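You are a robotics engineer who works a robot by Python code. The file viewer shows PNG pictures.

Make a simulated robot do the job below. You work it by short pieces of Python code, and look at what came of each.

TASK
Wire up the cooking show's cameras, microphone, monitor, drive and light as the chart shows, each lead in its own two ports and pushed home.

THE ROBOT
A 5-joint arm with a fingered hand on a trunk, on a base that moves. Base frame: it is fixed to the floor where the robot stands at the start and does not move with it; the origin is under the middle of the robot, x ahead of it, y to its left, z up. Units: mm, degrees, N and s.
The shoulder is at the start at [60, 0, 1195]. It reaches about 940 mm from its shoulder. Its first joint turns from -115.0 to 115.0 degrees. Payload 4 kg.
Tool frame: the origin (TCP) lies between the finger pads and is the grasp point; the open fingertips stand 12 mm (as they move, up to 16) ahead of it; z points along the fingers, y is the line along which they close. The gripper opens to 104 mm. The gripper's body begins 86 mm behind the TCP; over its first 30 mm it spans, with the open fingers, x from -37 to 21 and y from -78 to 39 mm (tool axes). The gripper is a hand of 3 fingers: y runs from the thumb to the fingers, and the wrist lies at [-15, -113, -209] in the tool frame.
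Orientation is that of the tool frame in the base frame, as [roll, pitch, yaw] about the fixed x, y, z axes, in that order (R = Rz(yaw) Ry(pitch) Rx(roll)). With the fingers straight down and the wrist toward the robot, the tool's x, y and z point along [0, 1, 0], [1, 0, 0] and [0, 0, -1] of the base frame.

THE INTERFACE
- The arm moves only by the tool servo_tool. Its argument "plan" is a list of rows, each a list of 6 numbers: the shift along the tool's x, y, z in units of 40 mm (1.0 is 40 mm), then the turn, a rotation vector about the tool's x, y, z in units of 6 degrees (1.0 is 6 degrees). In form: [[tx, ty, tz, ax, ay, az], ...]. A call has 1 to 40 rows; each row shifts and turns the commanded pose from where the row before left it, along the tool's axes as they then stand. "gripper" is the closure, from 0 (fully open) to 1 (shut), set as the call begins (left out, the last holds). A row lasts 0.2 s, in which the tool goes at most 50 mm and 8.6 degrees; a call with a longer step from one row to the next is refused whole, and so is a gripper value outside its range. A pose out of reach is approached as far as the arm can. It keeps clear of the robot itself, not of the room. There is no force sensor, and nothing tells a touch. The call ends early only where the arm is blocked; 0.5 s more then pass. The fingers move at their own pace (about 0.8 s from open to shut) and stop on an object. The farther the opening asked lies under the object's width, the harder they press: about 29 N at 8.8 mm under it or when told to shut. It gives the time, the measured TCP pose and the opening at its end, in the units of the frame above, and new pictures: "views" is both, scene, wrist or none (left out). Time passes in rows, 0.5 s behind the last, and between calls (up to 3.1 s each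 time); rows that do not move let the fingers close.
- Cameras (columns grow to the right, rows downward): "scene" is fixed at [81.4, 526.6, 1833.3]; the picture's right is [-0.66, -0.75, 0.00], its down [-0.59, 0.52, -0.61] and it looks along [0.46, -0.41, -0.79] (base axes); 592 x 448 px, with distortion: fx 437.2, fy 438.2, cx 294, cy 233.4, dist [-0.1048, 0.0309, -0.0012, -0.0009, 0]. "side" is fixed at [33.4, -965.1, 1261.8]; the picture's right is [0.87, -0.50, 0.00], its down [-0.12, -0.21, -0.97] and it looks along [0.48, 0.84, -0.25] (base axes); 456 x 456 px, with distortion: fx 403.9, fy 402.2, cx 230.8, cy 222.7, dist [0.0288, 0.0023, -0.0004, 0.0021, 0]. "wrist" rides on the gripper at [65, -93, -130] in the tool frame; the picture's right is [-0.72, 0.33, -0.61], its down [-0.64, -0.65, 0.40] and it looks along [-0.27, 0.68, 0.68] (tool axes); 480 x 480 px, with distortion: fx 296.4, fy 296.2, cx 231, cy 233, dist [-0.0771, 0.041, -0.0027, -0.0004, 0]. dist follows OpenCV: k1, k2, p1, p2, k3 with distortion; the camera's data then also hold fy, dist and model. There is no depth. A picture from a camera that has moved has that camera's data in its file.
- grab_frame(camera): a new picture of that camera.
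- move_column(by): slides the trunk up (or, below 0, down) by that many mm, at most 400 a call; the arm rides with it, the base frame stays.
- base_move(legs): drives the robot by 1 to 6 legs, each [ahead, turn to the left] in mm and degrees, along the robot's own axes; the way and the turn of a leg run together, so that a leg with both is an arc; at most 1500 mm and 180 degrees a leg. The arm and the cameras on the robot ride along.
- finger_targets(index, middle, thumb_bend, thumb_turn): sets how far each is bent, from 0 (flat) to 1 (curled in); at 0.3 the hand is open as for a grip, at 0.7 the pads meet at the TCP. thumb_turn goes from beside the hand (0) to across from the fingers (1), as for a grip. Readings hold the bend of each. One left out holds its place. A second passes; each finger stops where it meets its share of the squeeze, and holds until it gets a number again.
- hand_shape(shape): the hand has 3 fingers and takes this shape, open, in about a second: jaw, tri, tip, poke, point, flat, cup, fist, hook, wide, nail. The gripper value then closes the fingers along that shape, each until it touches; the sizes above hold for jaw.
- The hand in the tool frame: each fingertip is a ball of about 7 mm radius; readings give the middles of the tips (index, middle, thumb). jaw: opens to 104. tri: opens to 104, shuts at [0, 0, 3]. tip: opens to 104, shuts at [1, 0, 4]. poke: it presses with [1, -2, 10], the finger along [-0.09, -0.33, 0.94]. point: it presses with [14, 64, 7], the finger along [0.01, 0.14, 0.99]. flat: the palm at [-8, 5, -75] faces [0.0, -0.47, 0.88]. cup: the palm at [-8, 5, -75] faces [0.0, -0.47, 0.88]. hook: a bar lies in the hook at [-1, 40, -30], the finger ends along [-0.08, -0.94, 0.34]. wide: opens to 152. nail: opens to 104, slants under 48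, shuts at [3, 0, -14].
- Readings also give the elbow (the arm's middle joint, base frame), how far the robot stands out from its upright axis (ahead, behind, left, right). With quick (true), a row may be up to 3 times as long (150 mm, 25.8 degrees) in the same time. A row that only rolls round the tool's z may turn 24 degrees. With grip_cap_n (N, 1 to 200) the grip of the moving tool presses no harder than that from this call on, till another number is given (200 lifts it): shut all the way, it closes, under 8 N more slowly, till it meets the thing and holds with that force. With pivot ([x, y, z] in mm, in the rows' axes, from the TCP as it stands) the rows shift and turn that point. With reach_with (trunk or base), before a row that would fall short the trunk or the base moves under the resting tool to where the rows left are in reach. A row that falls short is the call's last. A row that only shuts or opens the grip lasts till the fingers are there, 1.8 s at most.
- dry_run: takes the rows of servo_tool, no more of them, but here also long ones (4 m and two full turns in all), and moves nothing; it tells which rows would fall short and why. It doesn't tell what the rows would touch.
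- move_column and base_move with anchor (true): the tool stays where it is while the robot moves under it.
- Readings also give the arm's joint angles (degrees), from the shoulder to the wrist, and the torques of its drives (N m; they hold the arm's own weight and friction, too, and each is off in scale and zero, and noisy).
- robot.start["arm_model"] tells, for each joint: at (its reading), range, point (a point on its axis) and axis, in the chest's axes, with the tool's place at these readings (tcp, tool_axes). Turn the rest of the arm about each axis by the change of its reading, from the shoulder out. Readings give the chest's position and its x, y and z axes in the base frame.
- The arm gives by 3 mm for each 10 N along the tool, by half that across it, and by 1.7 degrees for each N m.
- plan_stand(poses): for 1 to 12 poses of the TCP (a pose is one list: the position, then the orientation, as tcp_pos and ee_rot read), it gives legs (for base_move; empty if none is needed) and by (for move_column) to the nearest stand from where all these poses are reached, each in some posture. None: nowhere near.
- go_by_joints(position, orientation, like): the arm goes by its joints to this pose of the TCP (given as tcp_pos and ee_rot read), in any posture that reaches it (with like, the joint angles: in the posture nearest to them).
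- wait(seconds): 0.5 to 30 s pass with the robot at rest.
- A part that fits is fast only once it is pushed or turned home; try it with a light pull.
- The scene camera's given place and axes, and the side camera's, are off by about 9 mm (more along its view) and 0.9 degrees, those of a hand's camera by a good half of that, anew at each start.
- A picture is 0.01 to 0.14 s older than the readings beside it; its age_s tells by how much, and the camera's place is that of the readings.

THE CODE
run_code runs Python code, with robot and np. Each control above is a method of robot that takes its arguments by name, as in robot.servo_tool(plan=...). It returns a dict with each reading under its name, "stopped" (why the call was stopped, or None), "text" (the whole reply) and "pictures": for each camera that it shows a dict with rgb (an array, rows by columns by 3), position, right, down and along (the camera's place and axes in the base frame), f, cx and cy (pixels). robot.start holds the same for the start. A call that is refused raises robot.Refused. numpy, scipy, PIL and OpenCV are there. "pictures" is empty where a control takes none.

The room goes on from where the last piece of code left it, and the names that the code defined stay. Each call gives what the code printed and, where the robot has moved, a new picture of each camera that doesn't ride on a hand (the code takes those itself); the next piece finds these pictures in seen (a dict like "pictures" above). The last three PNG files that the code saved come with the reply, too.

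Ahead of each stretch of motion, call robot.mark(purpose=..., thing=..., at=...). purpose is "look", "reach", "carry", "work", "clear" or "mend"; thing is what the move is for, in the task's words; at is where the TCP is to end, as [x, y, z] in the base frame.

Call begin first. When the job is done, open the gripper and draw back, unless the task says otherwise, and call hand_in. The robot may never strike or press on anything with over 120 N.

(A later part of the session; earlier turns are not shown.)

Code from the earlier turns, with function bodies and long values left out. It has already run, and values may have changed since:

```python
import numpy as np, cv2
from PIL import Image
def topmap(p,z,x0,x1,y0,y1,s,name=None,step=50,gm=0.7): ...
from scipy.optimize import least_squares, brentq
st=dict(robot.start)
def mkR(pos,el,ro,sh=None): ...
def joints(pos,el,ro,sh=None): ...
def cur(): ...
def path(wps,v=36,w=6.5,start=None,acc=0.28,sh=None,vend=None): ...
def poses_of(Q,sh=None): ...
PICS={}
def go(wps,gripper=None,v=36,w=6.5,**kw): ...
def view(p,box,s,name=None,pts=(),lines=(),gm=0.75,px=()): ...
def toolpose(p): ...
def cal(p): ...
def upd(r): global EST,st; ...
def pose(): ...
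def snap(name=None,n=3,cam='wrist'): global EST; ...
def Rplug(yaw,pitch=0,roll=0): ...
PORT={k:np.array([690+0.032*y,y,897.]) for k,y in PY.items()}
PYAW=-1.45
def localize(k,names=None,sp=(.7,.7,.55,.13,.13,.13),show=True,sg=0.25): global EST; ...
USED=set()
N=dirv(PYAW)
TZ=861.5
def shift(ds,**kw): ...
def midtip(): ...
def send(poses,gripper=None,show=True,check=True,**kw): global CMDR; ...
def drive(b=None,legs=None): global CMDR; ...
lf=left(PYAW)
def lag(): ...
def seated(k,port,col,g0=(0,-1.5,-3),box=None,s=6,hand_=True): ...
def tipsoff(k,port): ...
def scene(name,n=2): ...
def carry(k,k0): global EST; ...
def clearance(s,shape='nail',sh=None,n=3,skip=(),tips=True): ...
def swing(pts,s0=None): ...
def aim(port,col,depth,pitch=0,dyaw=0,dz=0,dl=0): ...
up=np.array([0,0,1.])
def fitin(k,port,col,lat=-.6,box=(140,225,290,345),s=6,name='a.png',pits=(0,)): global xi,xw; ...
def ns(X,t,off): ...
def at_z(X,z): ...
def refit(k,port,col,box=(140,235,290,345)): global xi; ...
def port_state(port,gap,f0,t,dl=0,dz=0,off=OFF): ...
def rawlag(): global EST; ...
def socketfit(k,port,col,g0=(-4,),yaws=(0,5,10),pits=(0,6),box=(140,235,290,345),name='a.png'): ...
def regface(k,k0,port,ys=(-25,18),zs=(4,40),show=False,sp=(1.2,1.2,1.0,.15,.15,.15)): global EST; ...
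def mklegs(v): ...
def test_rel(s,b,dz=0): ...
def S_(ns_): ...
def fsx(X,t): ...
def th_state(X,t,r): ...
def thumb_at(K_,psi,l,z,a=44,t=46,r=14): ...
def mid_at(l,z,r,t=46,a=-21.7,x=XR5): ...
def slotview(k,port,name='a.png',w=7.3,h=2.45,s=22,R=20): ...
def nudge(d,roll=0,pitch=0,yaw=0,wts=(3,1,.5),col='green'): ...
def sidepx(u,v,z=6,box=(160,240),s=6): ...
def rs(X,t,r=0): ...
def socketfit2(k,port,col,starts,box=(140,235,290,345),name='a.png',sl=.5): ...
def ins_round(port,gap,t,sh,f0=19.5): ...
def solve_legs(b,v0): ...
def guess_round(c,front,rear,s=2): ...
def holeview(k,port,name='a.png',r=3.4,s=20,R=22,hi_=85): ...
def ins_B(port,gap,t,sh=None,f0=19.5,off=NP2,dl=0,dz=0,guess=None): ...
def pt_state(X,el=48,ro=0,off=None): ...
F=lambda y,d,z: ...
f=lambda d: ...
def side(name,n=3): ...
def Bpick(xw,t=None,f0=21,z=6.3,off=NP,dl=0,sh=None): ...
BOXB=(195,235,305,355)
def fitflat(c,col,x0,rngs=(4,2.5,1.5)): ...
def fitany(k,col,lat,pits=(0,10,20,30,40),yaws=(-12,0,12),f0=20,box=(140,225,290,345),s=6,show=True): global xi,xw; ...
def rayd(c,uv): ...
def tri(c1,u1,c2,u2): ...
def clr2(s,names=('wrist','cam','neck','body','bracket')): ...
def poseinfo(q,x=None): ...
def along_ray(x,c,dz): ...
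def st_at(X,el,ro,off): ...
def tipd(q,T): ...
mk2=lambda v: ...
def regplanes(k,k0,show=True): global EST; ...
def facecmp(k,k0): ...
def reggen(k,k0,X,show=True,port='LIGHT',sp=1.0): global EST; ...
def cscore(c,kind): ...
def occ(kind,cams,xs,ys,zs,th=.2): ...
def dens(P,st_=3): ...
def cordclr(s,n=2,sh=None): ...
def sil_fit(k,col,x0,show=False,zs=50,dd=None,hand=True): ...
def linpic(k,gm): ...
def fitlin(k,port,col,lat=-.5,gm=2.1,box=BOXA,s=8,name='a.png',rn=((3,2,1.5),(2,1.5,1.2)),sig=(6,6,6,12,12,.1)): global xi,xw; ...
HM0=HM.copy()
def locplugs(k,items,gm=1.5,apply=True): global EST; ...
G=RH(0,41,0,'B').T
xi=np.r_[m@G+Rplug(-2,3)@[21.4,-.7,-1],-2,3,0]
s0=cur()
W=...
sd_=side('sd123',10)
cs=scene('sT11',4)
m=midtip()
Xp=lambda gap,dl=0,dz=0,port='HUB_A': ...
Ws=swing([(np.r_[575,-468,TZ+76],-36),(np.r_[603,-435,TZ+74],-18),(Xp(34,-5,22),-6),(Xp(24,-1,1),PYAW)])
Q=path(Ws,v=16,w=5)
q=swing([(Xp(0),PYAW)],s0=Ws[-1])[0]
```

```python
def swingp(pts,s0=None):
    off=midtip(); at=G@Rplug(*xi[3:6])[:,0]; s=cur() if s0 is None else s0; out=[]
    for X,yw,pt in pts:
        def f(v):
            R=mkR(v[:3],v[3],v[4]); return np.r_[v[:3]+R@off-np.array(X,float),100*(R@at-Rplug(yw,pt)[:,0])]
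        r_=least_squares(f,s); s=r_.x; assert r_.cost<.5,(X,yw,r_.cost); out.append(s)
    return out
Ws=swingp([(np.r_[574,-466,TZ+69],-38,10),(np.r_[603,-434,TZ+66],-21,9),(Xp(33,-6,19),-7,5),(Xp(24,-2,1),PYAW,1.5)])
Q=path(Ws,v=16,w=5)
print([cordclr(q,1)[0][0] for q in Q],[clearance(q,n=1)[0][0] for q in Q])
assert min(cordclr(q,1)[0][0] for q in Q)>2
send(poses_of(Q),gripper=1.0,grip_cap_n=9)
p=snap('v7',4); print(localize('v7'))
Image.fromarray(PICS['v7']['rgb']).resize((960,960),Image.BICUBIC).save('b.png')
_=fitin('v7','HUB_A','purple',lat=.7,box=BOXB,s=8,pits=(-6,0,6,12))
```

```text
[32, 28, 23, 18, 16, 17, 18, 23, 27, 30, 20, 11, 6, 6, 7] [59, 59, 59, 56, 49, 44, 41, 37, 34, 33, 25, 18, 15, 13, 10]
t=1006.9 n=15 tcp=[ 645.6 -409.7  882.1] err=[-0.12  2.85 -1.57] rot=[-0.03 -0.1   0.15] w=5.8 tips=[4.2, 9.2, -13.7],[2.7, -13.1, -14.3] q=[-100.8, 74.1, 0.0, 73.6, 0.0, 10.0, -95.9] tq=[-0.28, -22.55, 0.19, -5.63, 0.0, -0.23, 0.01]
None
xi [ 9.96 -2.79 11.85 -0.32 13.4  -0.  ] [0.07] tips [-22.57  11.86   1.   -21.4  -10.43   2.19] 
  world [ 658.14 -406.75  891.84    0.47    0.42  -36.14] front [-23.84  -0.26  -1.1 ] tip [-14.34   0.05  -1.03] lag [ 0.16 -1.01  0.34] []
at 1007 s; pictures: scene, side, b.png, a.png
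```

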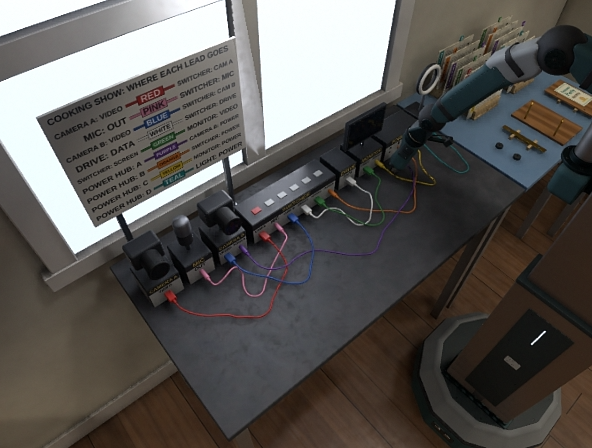

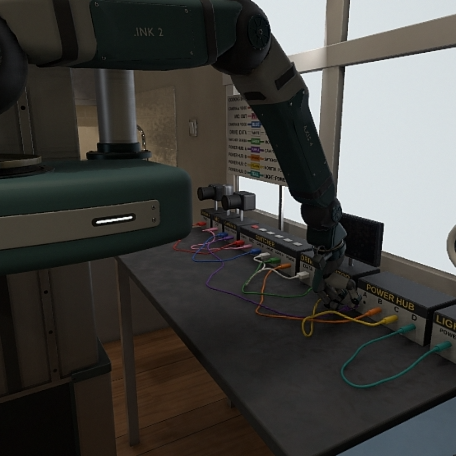

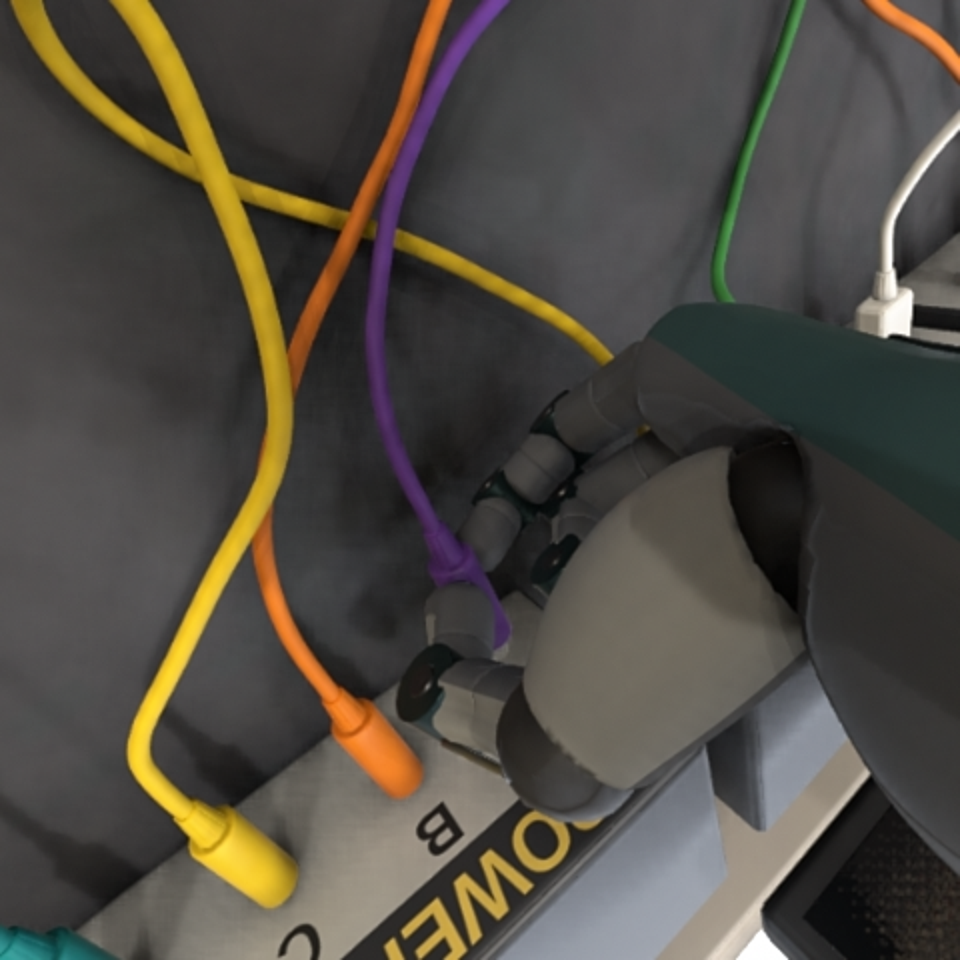

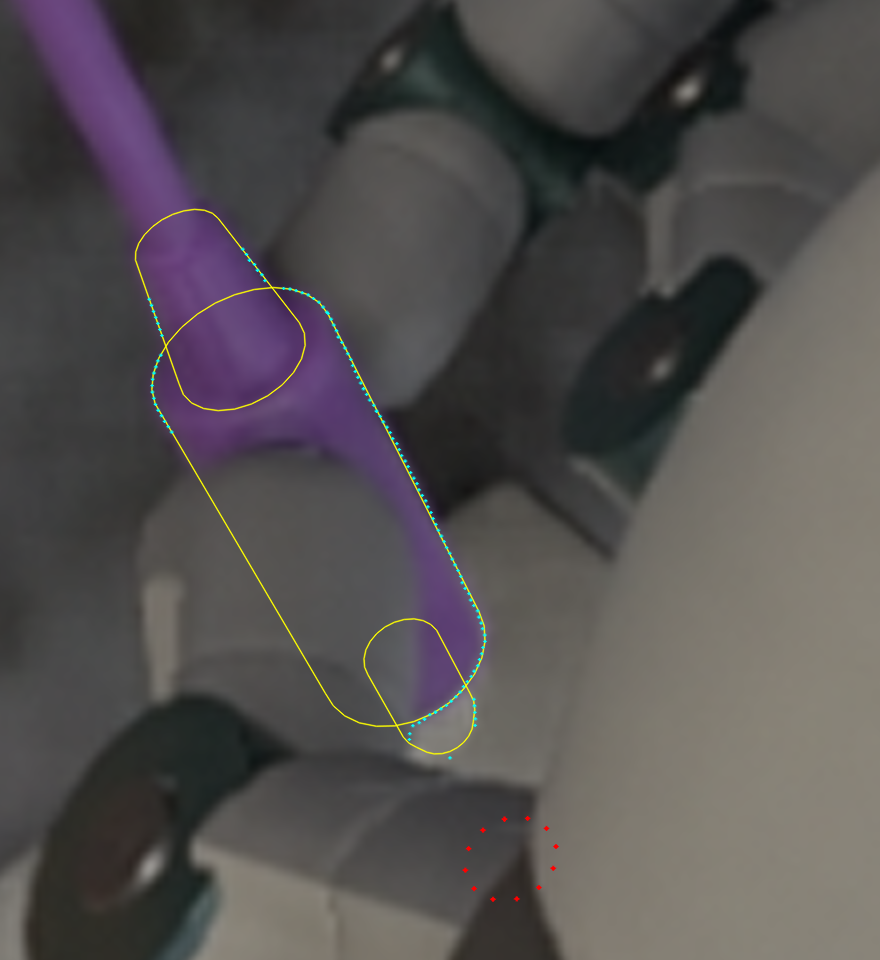

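```python
HM=HM0.copy(); cv2.fillPoly(HM,[np.array([(205,255),(225,255),(265,325),(245,335)])],1)
BA=PORT['HUB_A']
XF=np.array([BA+lf*y+up*z for y in np.arange(-100,20,.7) for z in np.arange(9,46,.7)])
f0_=toolpose(PICS['v7'])
for k0 in ('u1','u2','o7'):
    PICS['v7']['fit']=f0_; print(k0,end=' '); reggen('v7',k0,XF,port='HUB_A',sp=1.5)
PICS['v7']['fit']=f0_; locplugs('v7',['HUB_B','HUB_C'],apply=False)
```

```text
u1 shift [0.11 0.4  0.12] n 3538 cost 5635 6777
u2 shift [-0.01  0.46  0.22] n 3557 cost 5004 6373
o7 shift [0.49 0.37 0.1 ] n 544 cost 95 589
  HUB_B [-1.25 -0.47  0.03] [1.4 0. ] [0.08]
  HUB_C [-0.26 -0.52 -0.21] [-0.5 -0.3] [0.07]
v7 shift [0.47 0.5  0.27] [ 0.24  0.31 -0.21 -0.28]
at 1007 s; pictures: none, as the robot has not moved
```

```python
PICS['v7']['fit']=(f0_[0]+N*.25+lf*.42+up*.15,f0_[1]); EST=PICS['v7']['fit']; m=midtip()
s=aim('HUB_A','purple',-2.0,pitch=.5); print(s-cur(),clearance(s,n=3),clearance(s+np.r_[N*12,0,0],n=3))
robot.mark(purpose='work',thing='purple lead',at=[float(v) for v in s[:3]+N*11])
go([s],v=8,w=2.5)
XA=np.array([BA+lf*y+up*z for y in np.arange(-100,22,1.) for z in np.arange(9,48,1.)]+[BA+lf*y+up*z for y in np.r_[np.arange(-100,-88,1.),np.arange(-68,-52,1.),np.arange(-28,-8,1.)] for z in np.arange(-33,-20,1.)]+[BA+lf*y+N*x+up*48 for y in np.arange(18,34,.7) for x in np.arange(0,60,2.)]+[PORT[k]-N*x+lf*y for k in ('HUB_B','HUB_C') for x in np.arange(1,32,1.) for y in np.arange(-9,9,.8)])
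p=snap('v8',4); carry('v8','v7'); reggen('v8','v7',XA,port='HUB_A',sp=2); reggen('v8','o7',XF,port='HUB_A',sp=.5) if 0 else None
_=fitin('v8','HUB_A','purple',lat=.7,box=BOXB,s=8)
holeview('v8','HUB_A',name='b.png',R=18,s=22,hi_=98); print(tipsoff('v8','HUB_A'))
```

```text
[11.99  0.07  0.81 -0.22  1.82] [(1, 'idxPIP', 'MON_P'), (11, 'idxDIP', 'table'), (14, 'midMCP', 'MON_P')] [(0, 'idxPIP', 'MON_P'), (5, 'midPIP', 'boxes'), (9, 'idxMCP', 'MON_P')]
t=1008.1 n=5 tcp=[ 657.2 -410.7  882.7] err=[-0.83 -1.1  -0.96] rot=[-0.2  -0.05  0.24] w=5.8 tips=[4.2, 9.2, -13.7],[3.8, -12.4, -15.0] q=[-100.5, 75.6, 0.0, 69.9, 0.0, 11.9, -94.6] tq=[-0.62, -23.33, 0.22, -5.46, -0.01, -0.37, 0.04]
shift [0.45 0.47 0.4 ] n 3702 cost 897 4246
xi [10.27 -2.68 11.87 -0.91 13.87 -0.  ] [0.08] tips [-22.98  11.52   1.26 -22.89 -10.09   2.52] 
  world [ 670.95 -407.1   892.02   -1.39    1.28  -35.73] front [-11.02  -0.28  -0.92] tip [-1.53 -0.28 -0.71] lag [-0.48 -1.45  0.8 ] []
[[-33.9, 9.8, -7.1], [-34.1, -7.0, 6.5]]
at 1008 s; pictures: scene, side, a.png, b.png
```

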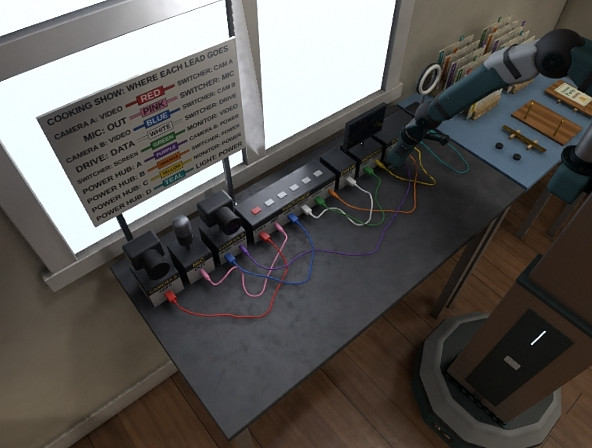

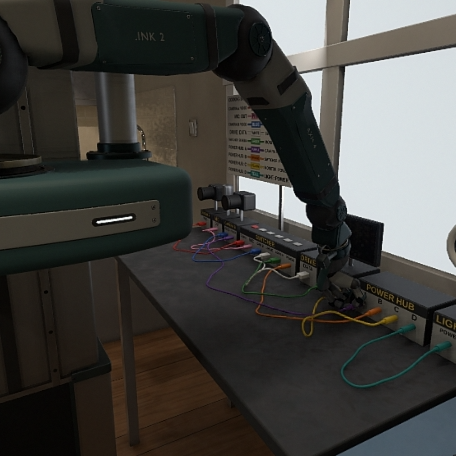

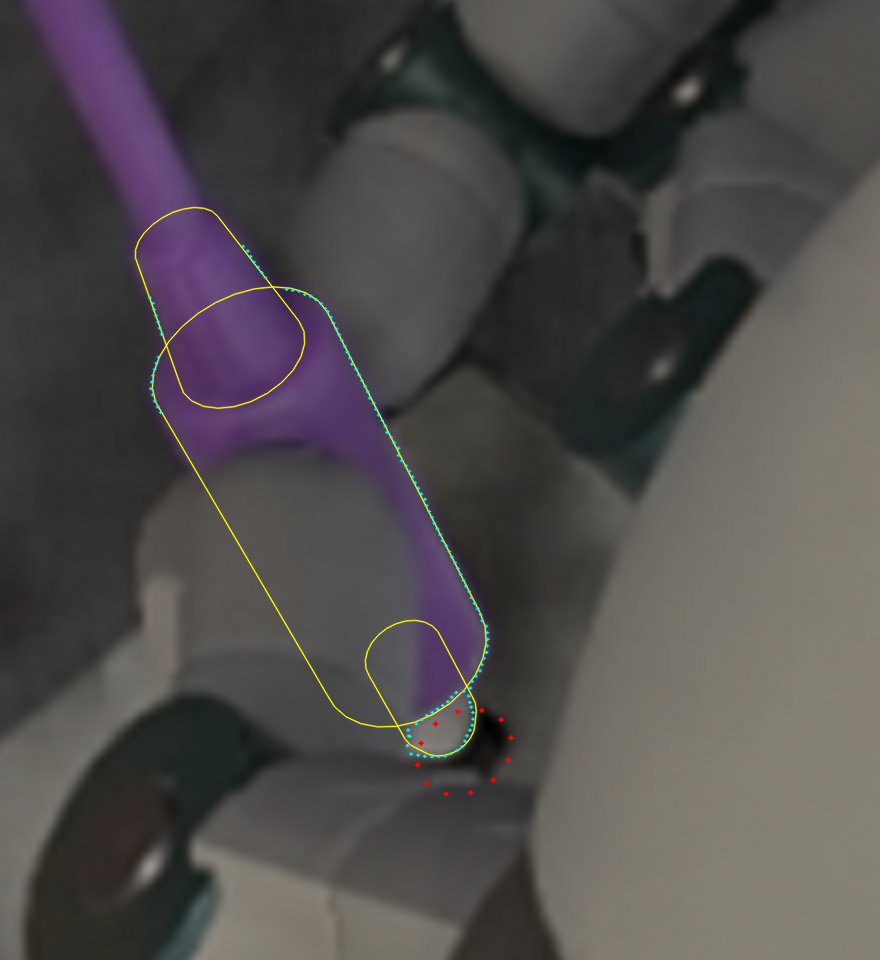

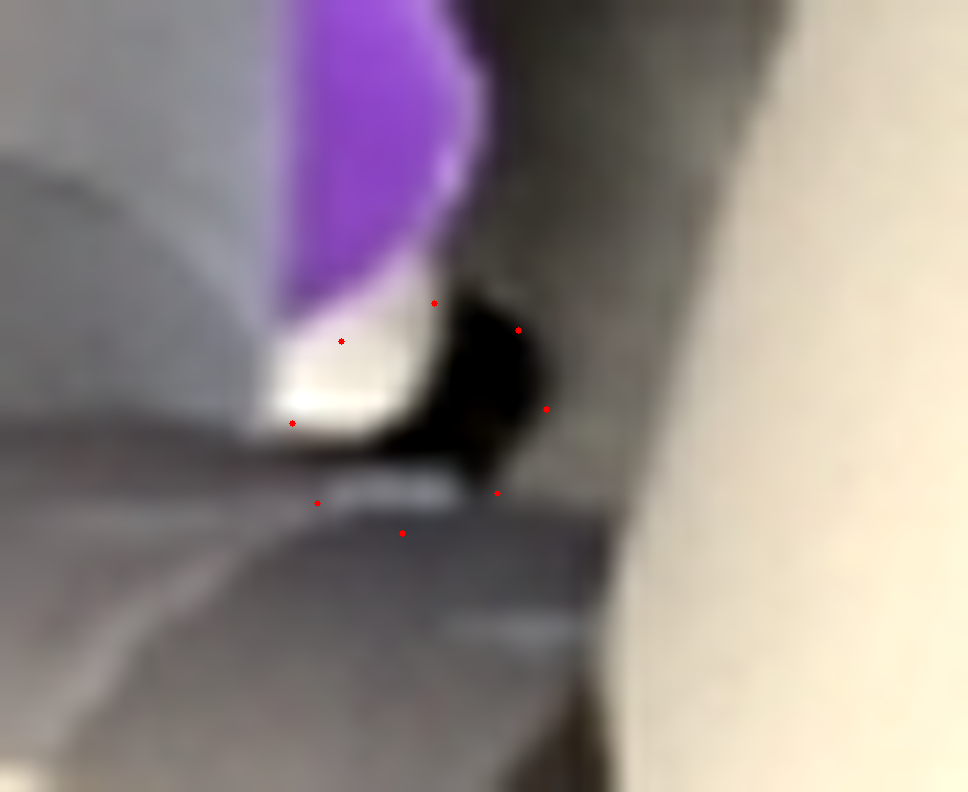

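```python
d0=lf*.45+up*.5
shift([d0+N*.8,d0+N*3.2,d0+up*.4+N*5.8])
p=snap('v9',4); carry('v9','v8'); reggen('v9','v8',XA,port='HUB_A',sp=2)
_=fitin('v9','HUB_A','purple',lat=.7,box=BOXB,s=8)
holeview('v9','HUB_A',name='b.png',R=18,s=22,hi_=98); print(tipsoff('v9','HUB_A'))
```

```text
t=1009.2 n=3 tcp=[ 662.5 -409.5  882.7] err=[-1.53  0.23 -1.12] rot=[-0.18 -0.03  0.13] w=5.9 tips=[4.2, 9.2, -13.7],[2.9, -12.8, -15.4] q=[-100.5, 76.1, 0.0, 68.5, 0.0, 12.8, -94.7] tq=[0.01, -25.36, 0.25, -6.88, 0.0, -1.16, -0.06]
shift [-0.67 -0.15 -0.05] n 3924 cost 561 2664
xi [ 9.19 -3.   11.75 -1.27 13.96 -0.01] [0.11] tips [-21.98  11.72   1.18 -21.13 -10.28   3.16] 
  world [ 674.23 -406.42  892.89   -1.54    1.6   -35.86] front [-7.76  0.47 -0.06] tip [1.74 0.46 0.21] lag [ 0.95 -1.76  0.63] []
[[-29.6, 10.7, -6.6], [-29.1, -6.0, 7.9]]
at 1009 s; pictures: scene, side, a.png, b.png
```

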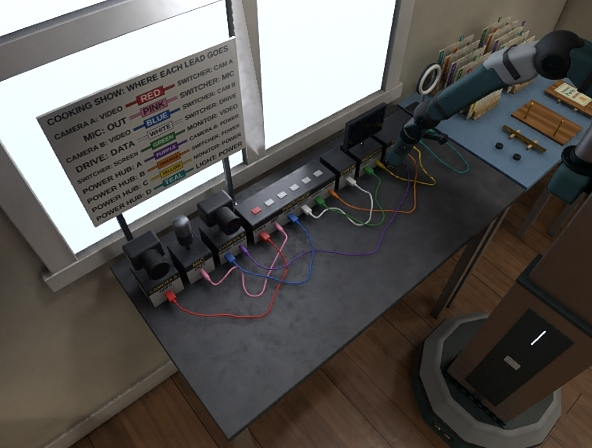

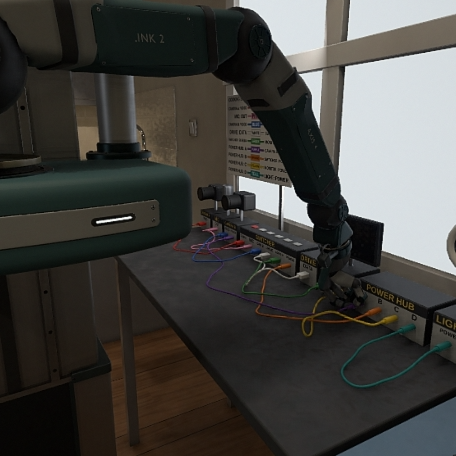

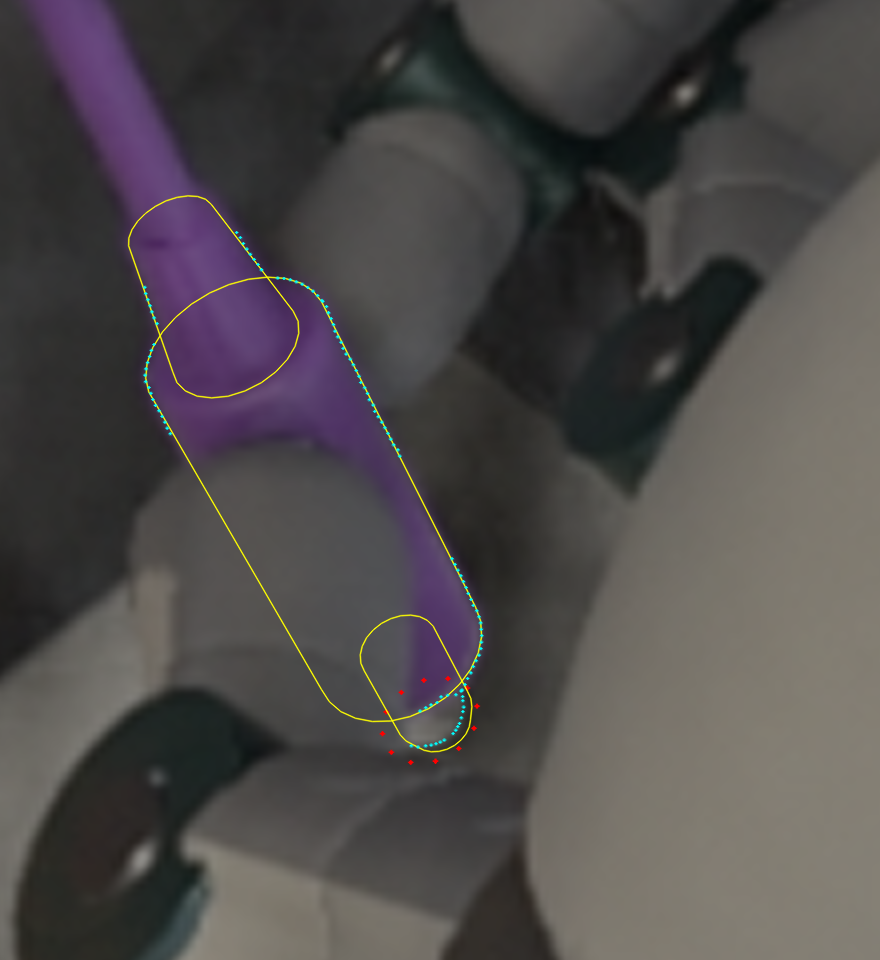

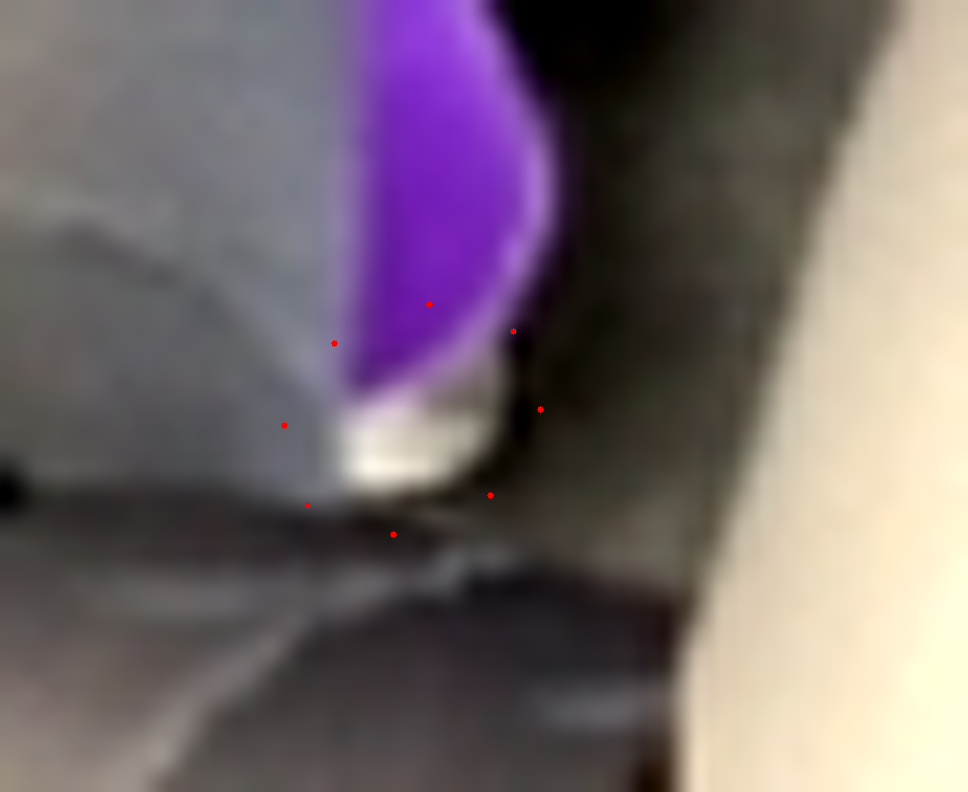

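```python
a0=-lf*.3+up*.5; b0=-lf*.2+up*2.0
shift([a0*.6+N*.2,a0+b0*.15+N*.8,a0+b0*.6+N*3.5,a0+b0*.95+N*7.5,a0+b0+N*12],gripper=1.0,grip_cap_n=27)
p=snap('v10',4); carry('v10','v9'); reggen('v10','v9',XA,port='HUB_A',sp=2)
print(tipsoff('v10','HUB_A'),lag())
xi[0]-=1
_=fitin('v10','HUB_A','purple',lat=.7,box=BOXB,s=8)
Image.fromarray(seated('v10','HUB_A','purple',g0=(0,-1.5,-3,-5),box=BOXB,s=8)).save('b.png')
```

```text
t=1010.6 n=5 tcp=[ 670.1 -411.   883.8] err=[-4.48 -0.98 -2.19] rot=[-0.17  0.43  0.27] w=5.0 tips=[3.0, 9.0, -12.9],[3.2, -11.9, -15.5] q=[-100.2, 77.3, 0.0, 65.4, 0.0, 15.1, -95.0] tq=[1.35, -30.65, 0.06, -11.57, -0.01, -2.89, -0.31]
shift [0.35 0.32 0.05] n 3884 cost 995 2870
[[-19.7, 9.6, -5.1], [-20.9, -6.1, 8.9]] [ 4.41 -1.    2.14]
xi [ 7.79 -1.89 10.95  0.85 11.92 -0.01] [0.08] tips [-18.62  11.17   0.68 -20.36  -9.7    2.91] 
  world [ 681.15 -406.78  893.26   -0.99   -1.62  -35.52] front [-0.84  0.29  0.31] tip [8.66 0.36 0.05] lag [ 4.41 -1.    2.14] []
v10 HUB_A gap,lat,z,yaw,pitch,roll [-0.52  0.26  0.19  0.16 -0.98  0.  ] sd 0.32 [0.09] 67
at 1011 s; pictures: scene, side, a.png, b.png
```

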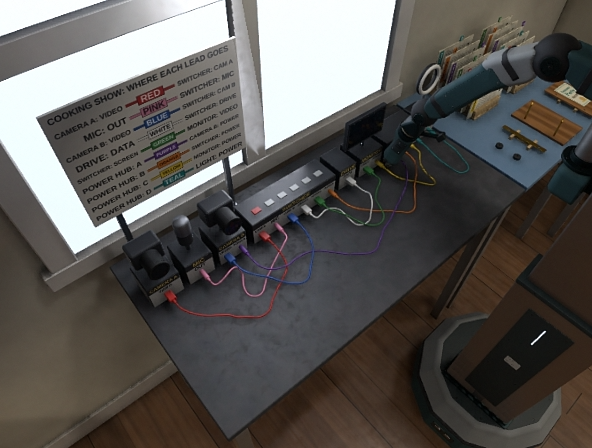

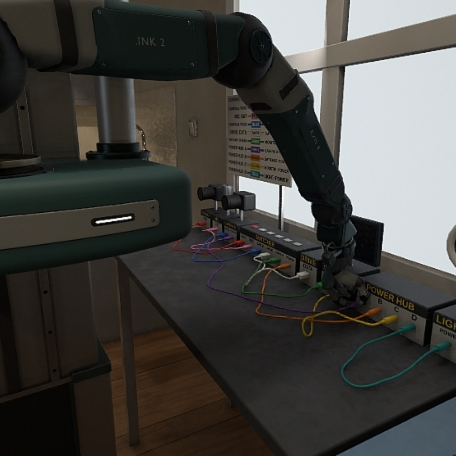

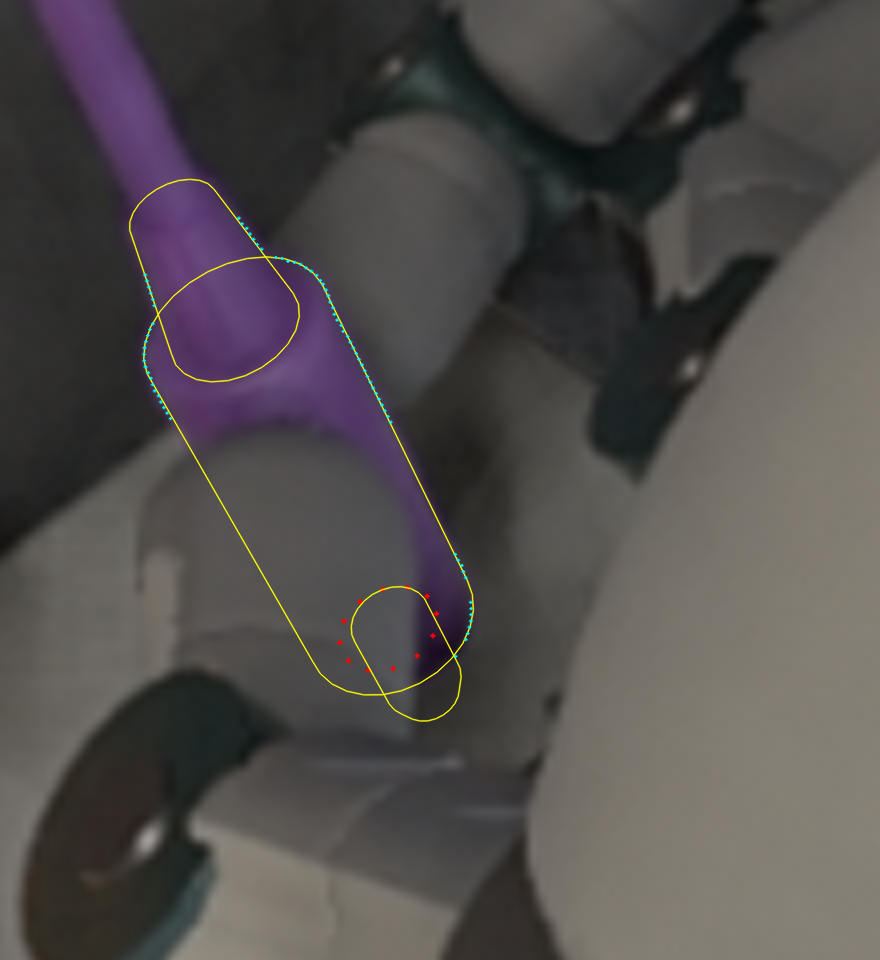

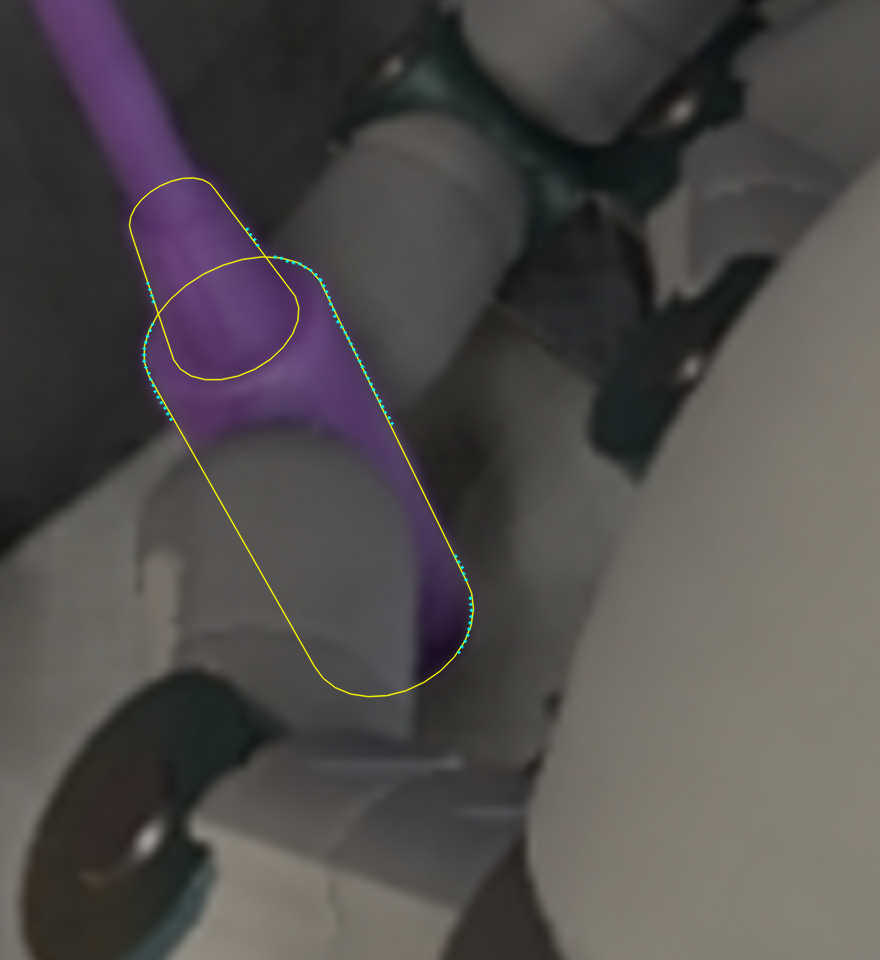

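```python
shift([N*1.3+up*.2,N*2.6+up*.4])
p=snap('v11',4); carry('v11','v10'); reggen('v11','v10',XA,port='HUB_A',sp=2)
print(tipsoff('v11','HUB_A'),lag())
Image.fromarray(seated('v11','HUB_A','purple',g0=(0,-1.5),box=BOXB,s=8)).save('b.png')
```

```text
t=1011.0 n=2 tcp=[ 670.2 -411.   883.8] err=[-3.39 -0.67 -1.56] rot=[-0.1   0.36  0.  ] w=5.0 tips=[3.0, 9.0, -12.9],[3.2, -11.9, -15.5] q=[-100.3, 77.5, 0.0, 64.7, 0.0, 15.9, -95.1] tq=[2.33, -32.94, 0.33, -13.95, -0.01, -3.74, -0.41]
shift [0.03 0.02 0.2 ] n 4203 cost 162 905
[[-19.6, 9.7, -4.9], [-20.8, -6.0, 9.1]] [ 6.56 -1.01  1.97]
v11 HUB_A gap,lat,z,yaw,pitch,roll [-0.43  0.22  0.22 -0.12 -0.98  0.  ] sd 0.32 [0.09] 66
at 1011 s; pictures: scene, side, b.png
```

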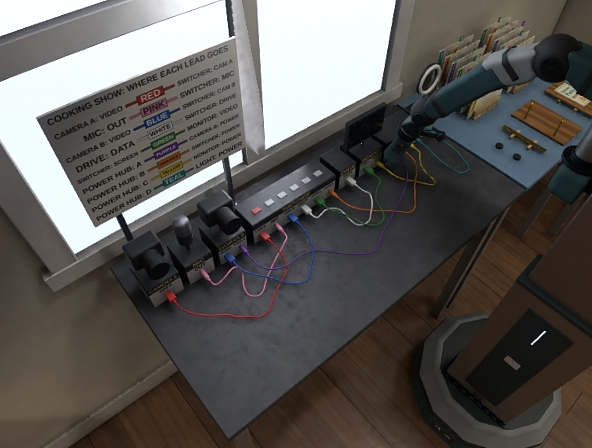

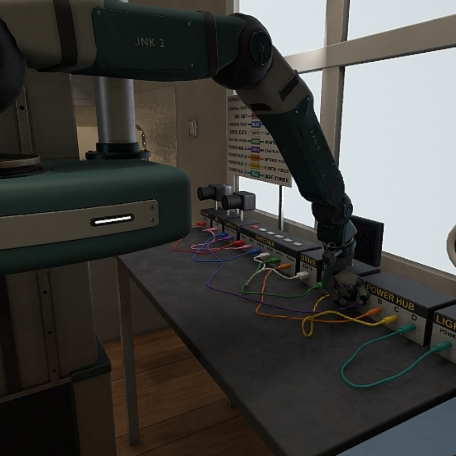

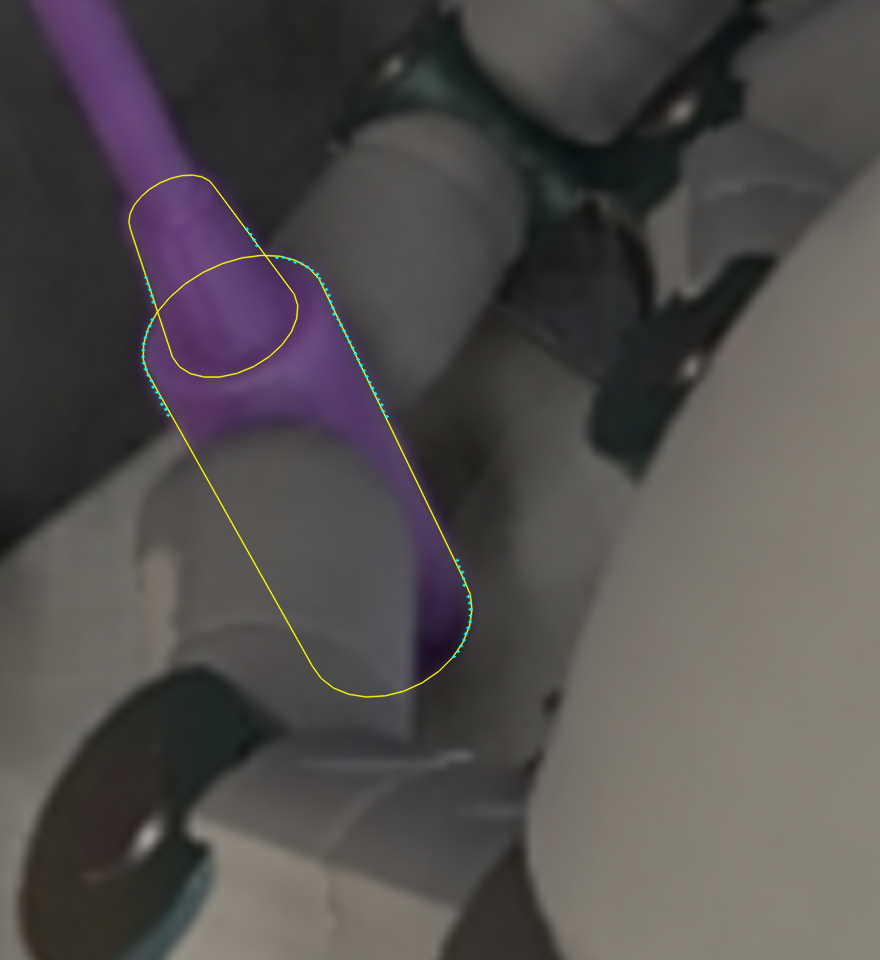

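```python
L_=N*7.0+lf*.2+up*1.9; shift([-L_*.6,-L_-N*2,-L_-N*4.2-up*.6])
p=snap('v12',4); carry('v12','v11'); reggen('v12','v11',XA,port='HUB_A',sp=2)
print(tipsoff('v12','HUB_A'),lag())
Image.fromarray(seated('v12','HUB_A','purple',g0=(0,-1.5,-3),box=BOXB,s=8)).save('b.png')
# the hub's other plugs in the grazing view from before
Image.fromarray(np.hstack([view(cal(PICS['u10']),(110,395,220,480),7,gm=.6),view(cal(PICS['u10']),(140,325,250,410),7,gm=.6)])).save('a.png')
```

```text
t=1012.1 n=3 tcp=[ 669.2 -410.7  883.7] err=[ 9.35 -0.56  1.13] rot=[ 0.   -0.07 -0.18] w=4.3 tips=[4.3, 8.6, -11.8],[1.7, -12.2, -15.0] q=[-100.3, 76.9, 0.0, 66.1, 0.0, 15.1, -95.0] tq=[-0.85, -21.67, 0.29, -2.77, -0.01, 0.86, 0.2]
shift [ 0.03 -1.03  0.38] n 4175 cost 289 6244
[[-21.7, 7.7, -5.6], [-20.7, -6.8, 9.8]] [-2.95 -0.4  -1.11]
v12 HUB_A gap,lat,z,yaw,pitch,roll [-0.45  0.29  0.15  1.25 -1.88  0.  ] sd 0.33 [0.12] 73
at 1012 s; pictures: scene, side, b.png, a.png
```

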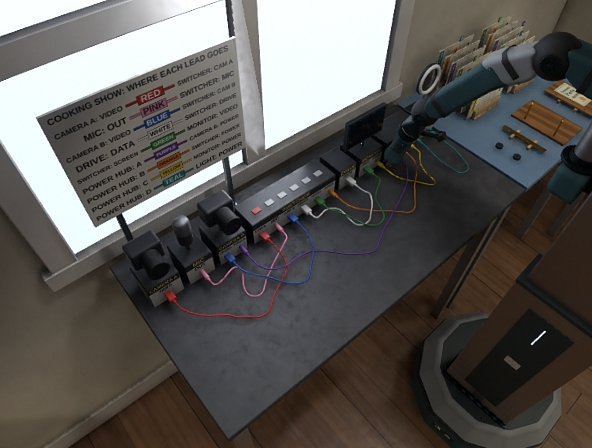

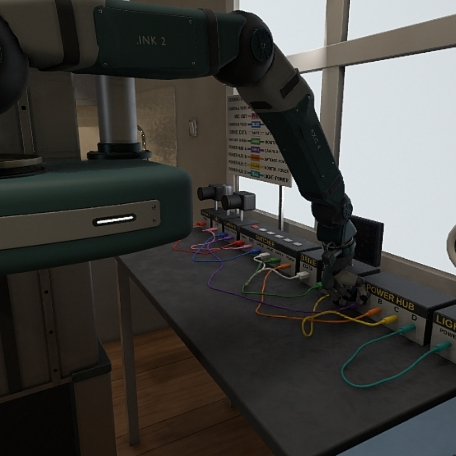

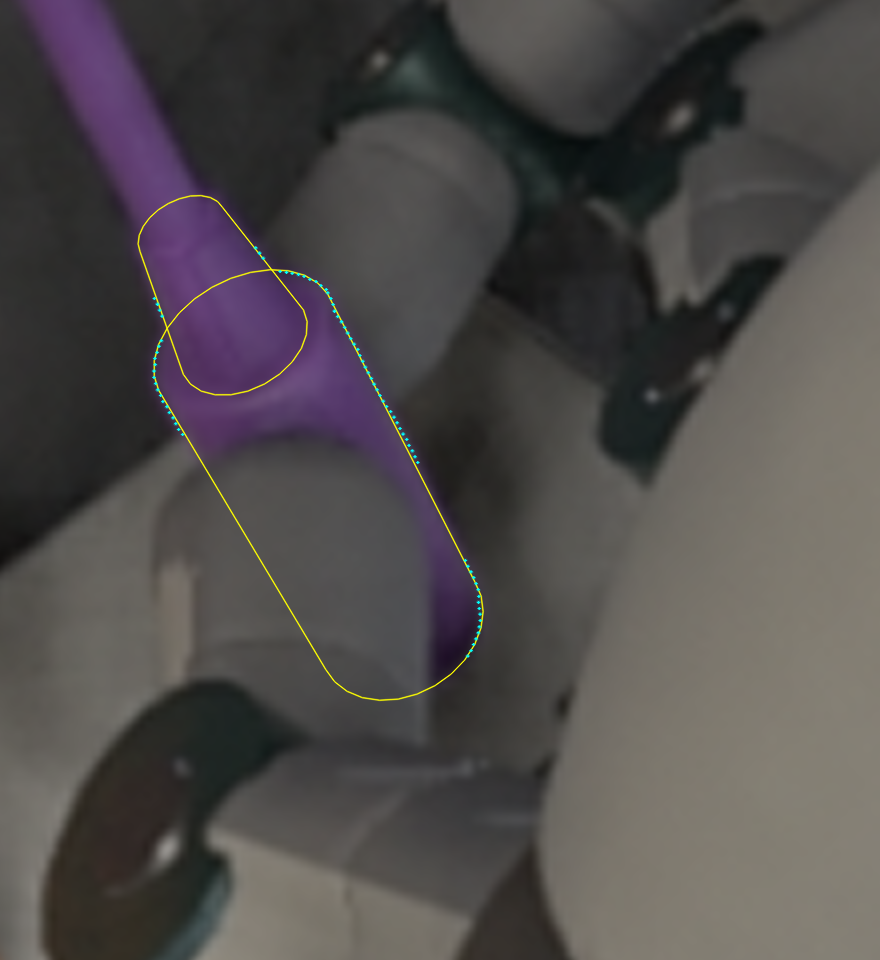

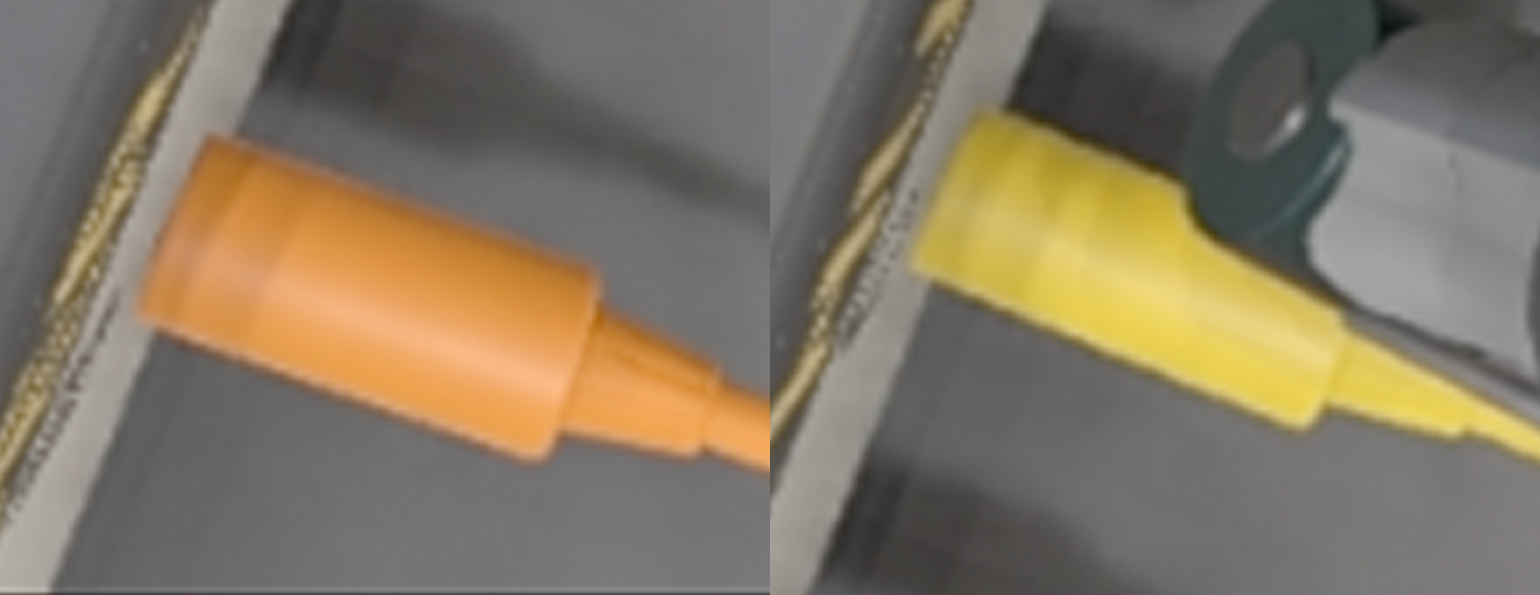

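```python
USED.add('HUB_A')
s0=cur(); zt=pose()[1][:,2]
sE=np.r_[480,-430,TZ+150,55,-45]
robot.mark(purpose='clear',thing='purple lead',at=[float(v) for v in sE[:3]])
upd(robot.servo_tool(plan=[[0]*6],gripper=0.84,grip_cap_n=200)); s0=cur()
W=[s0+np.r_[-zt*12-N*2+up*2-lf*2,0,0],s0+np.r_[-zt*46-N*22-lf*12+up*8,0,0],np.r_[570,-420,TZ+115,64,-78],sE]
Q=path(W,v=36,w=7); print([clearance(q,n=1,skip=('HUB_A',))[0][0] for q in Q],[cordclr(q,1)[0][0] for q in Q],[int(joints(q[:3],q[3],q[4])[5]) for q in Q])
k=int(np.argmax(Q[:,2]>TZ+85)); P=poses_of(Q)
send(P[:k+1]); send(P[k+1:],gripper=0.0)
p=snap('end1',4); view(cal(p),(0,0,480,480),2,name='a.png')
cs=scene('sEnd',10); view(cs,(150,105,480,335),4,name='b.png',gm=.7)
sd_=side('sdEnd',10); view(sd_,(170,200,456,400),4.5,name='c.png',gm=.6);
```

```text
[-1, 1, 19, 46, 73, 92, 108, 120, 130, 139, 146, 149, 151, 151] [3, 2, 14, 37, 53, 59, 67, 77, 87, 98, 107, 112, 115, 116] [617, 605, 585, 557, 531, 512, 492, 469, 447, 425, 406, 391, 383, 379]
t=1014.9 n=5 tcp=[ 596.7 -406.8  953.7] err=[ 1.04  1.   -0.59] rot=[ 0.14 -0.07 -0.01] w=16.6 tips=[2.6, 15.7, -13.3],[3.4, -16.3, -15.3] q=[-101.9, 58.8, 0.0, 93.2, 0.0, 4.4, -88.8] tq=[0.07, -20.59, 0.12, -4.99, 0.02, -0.24, 0.02]
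t=1017.1 n=9 tcp=[ 480.  -429.8 1011.6] err=[0.  0.2 0.1] rot=[ 0.19 -0.13 -0.26] w=100.4 tips=[0.0, 56.3, 3.0],[0.5, -59.7, 2.3] q=[-99.5, 40.3, 0.0, 126.7, 0.0, -22.2, -44.8] tq=[0.07, -15.61, 0.27, -3.16, 0.01, -0.57, 0.06]
at 1017 s; pictures: scene, side, a.png, b.png, c.png
```

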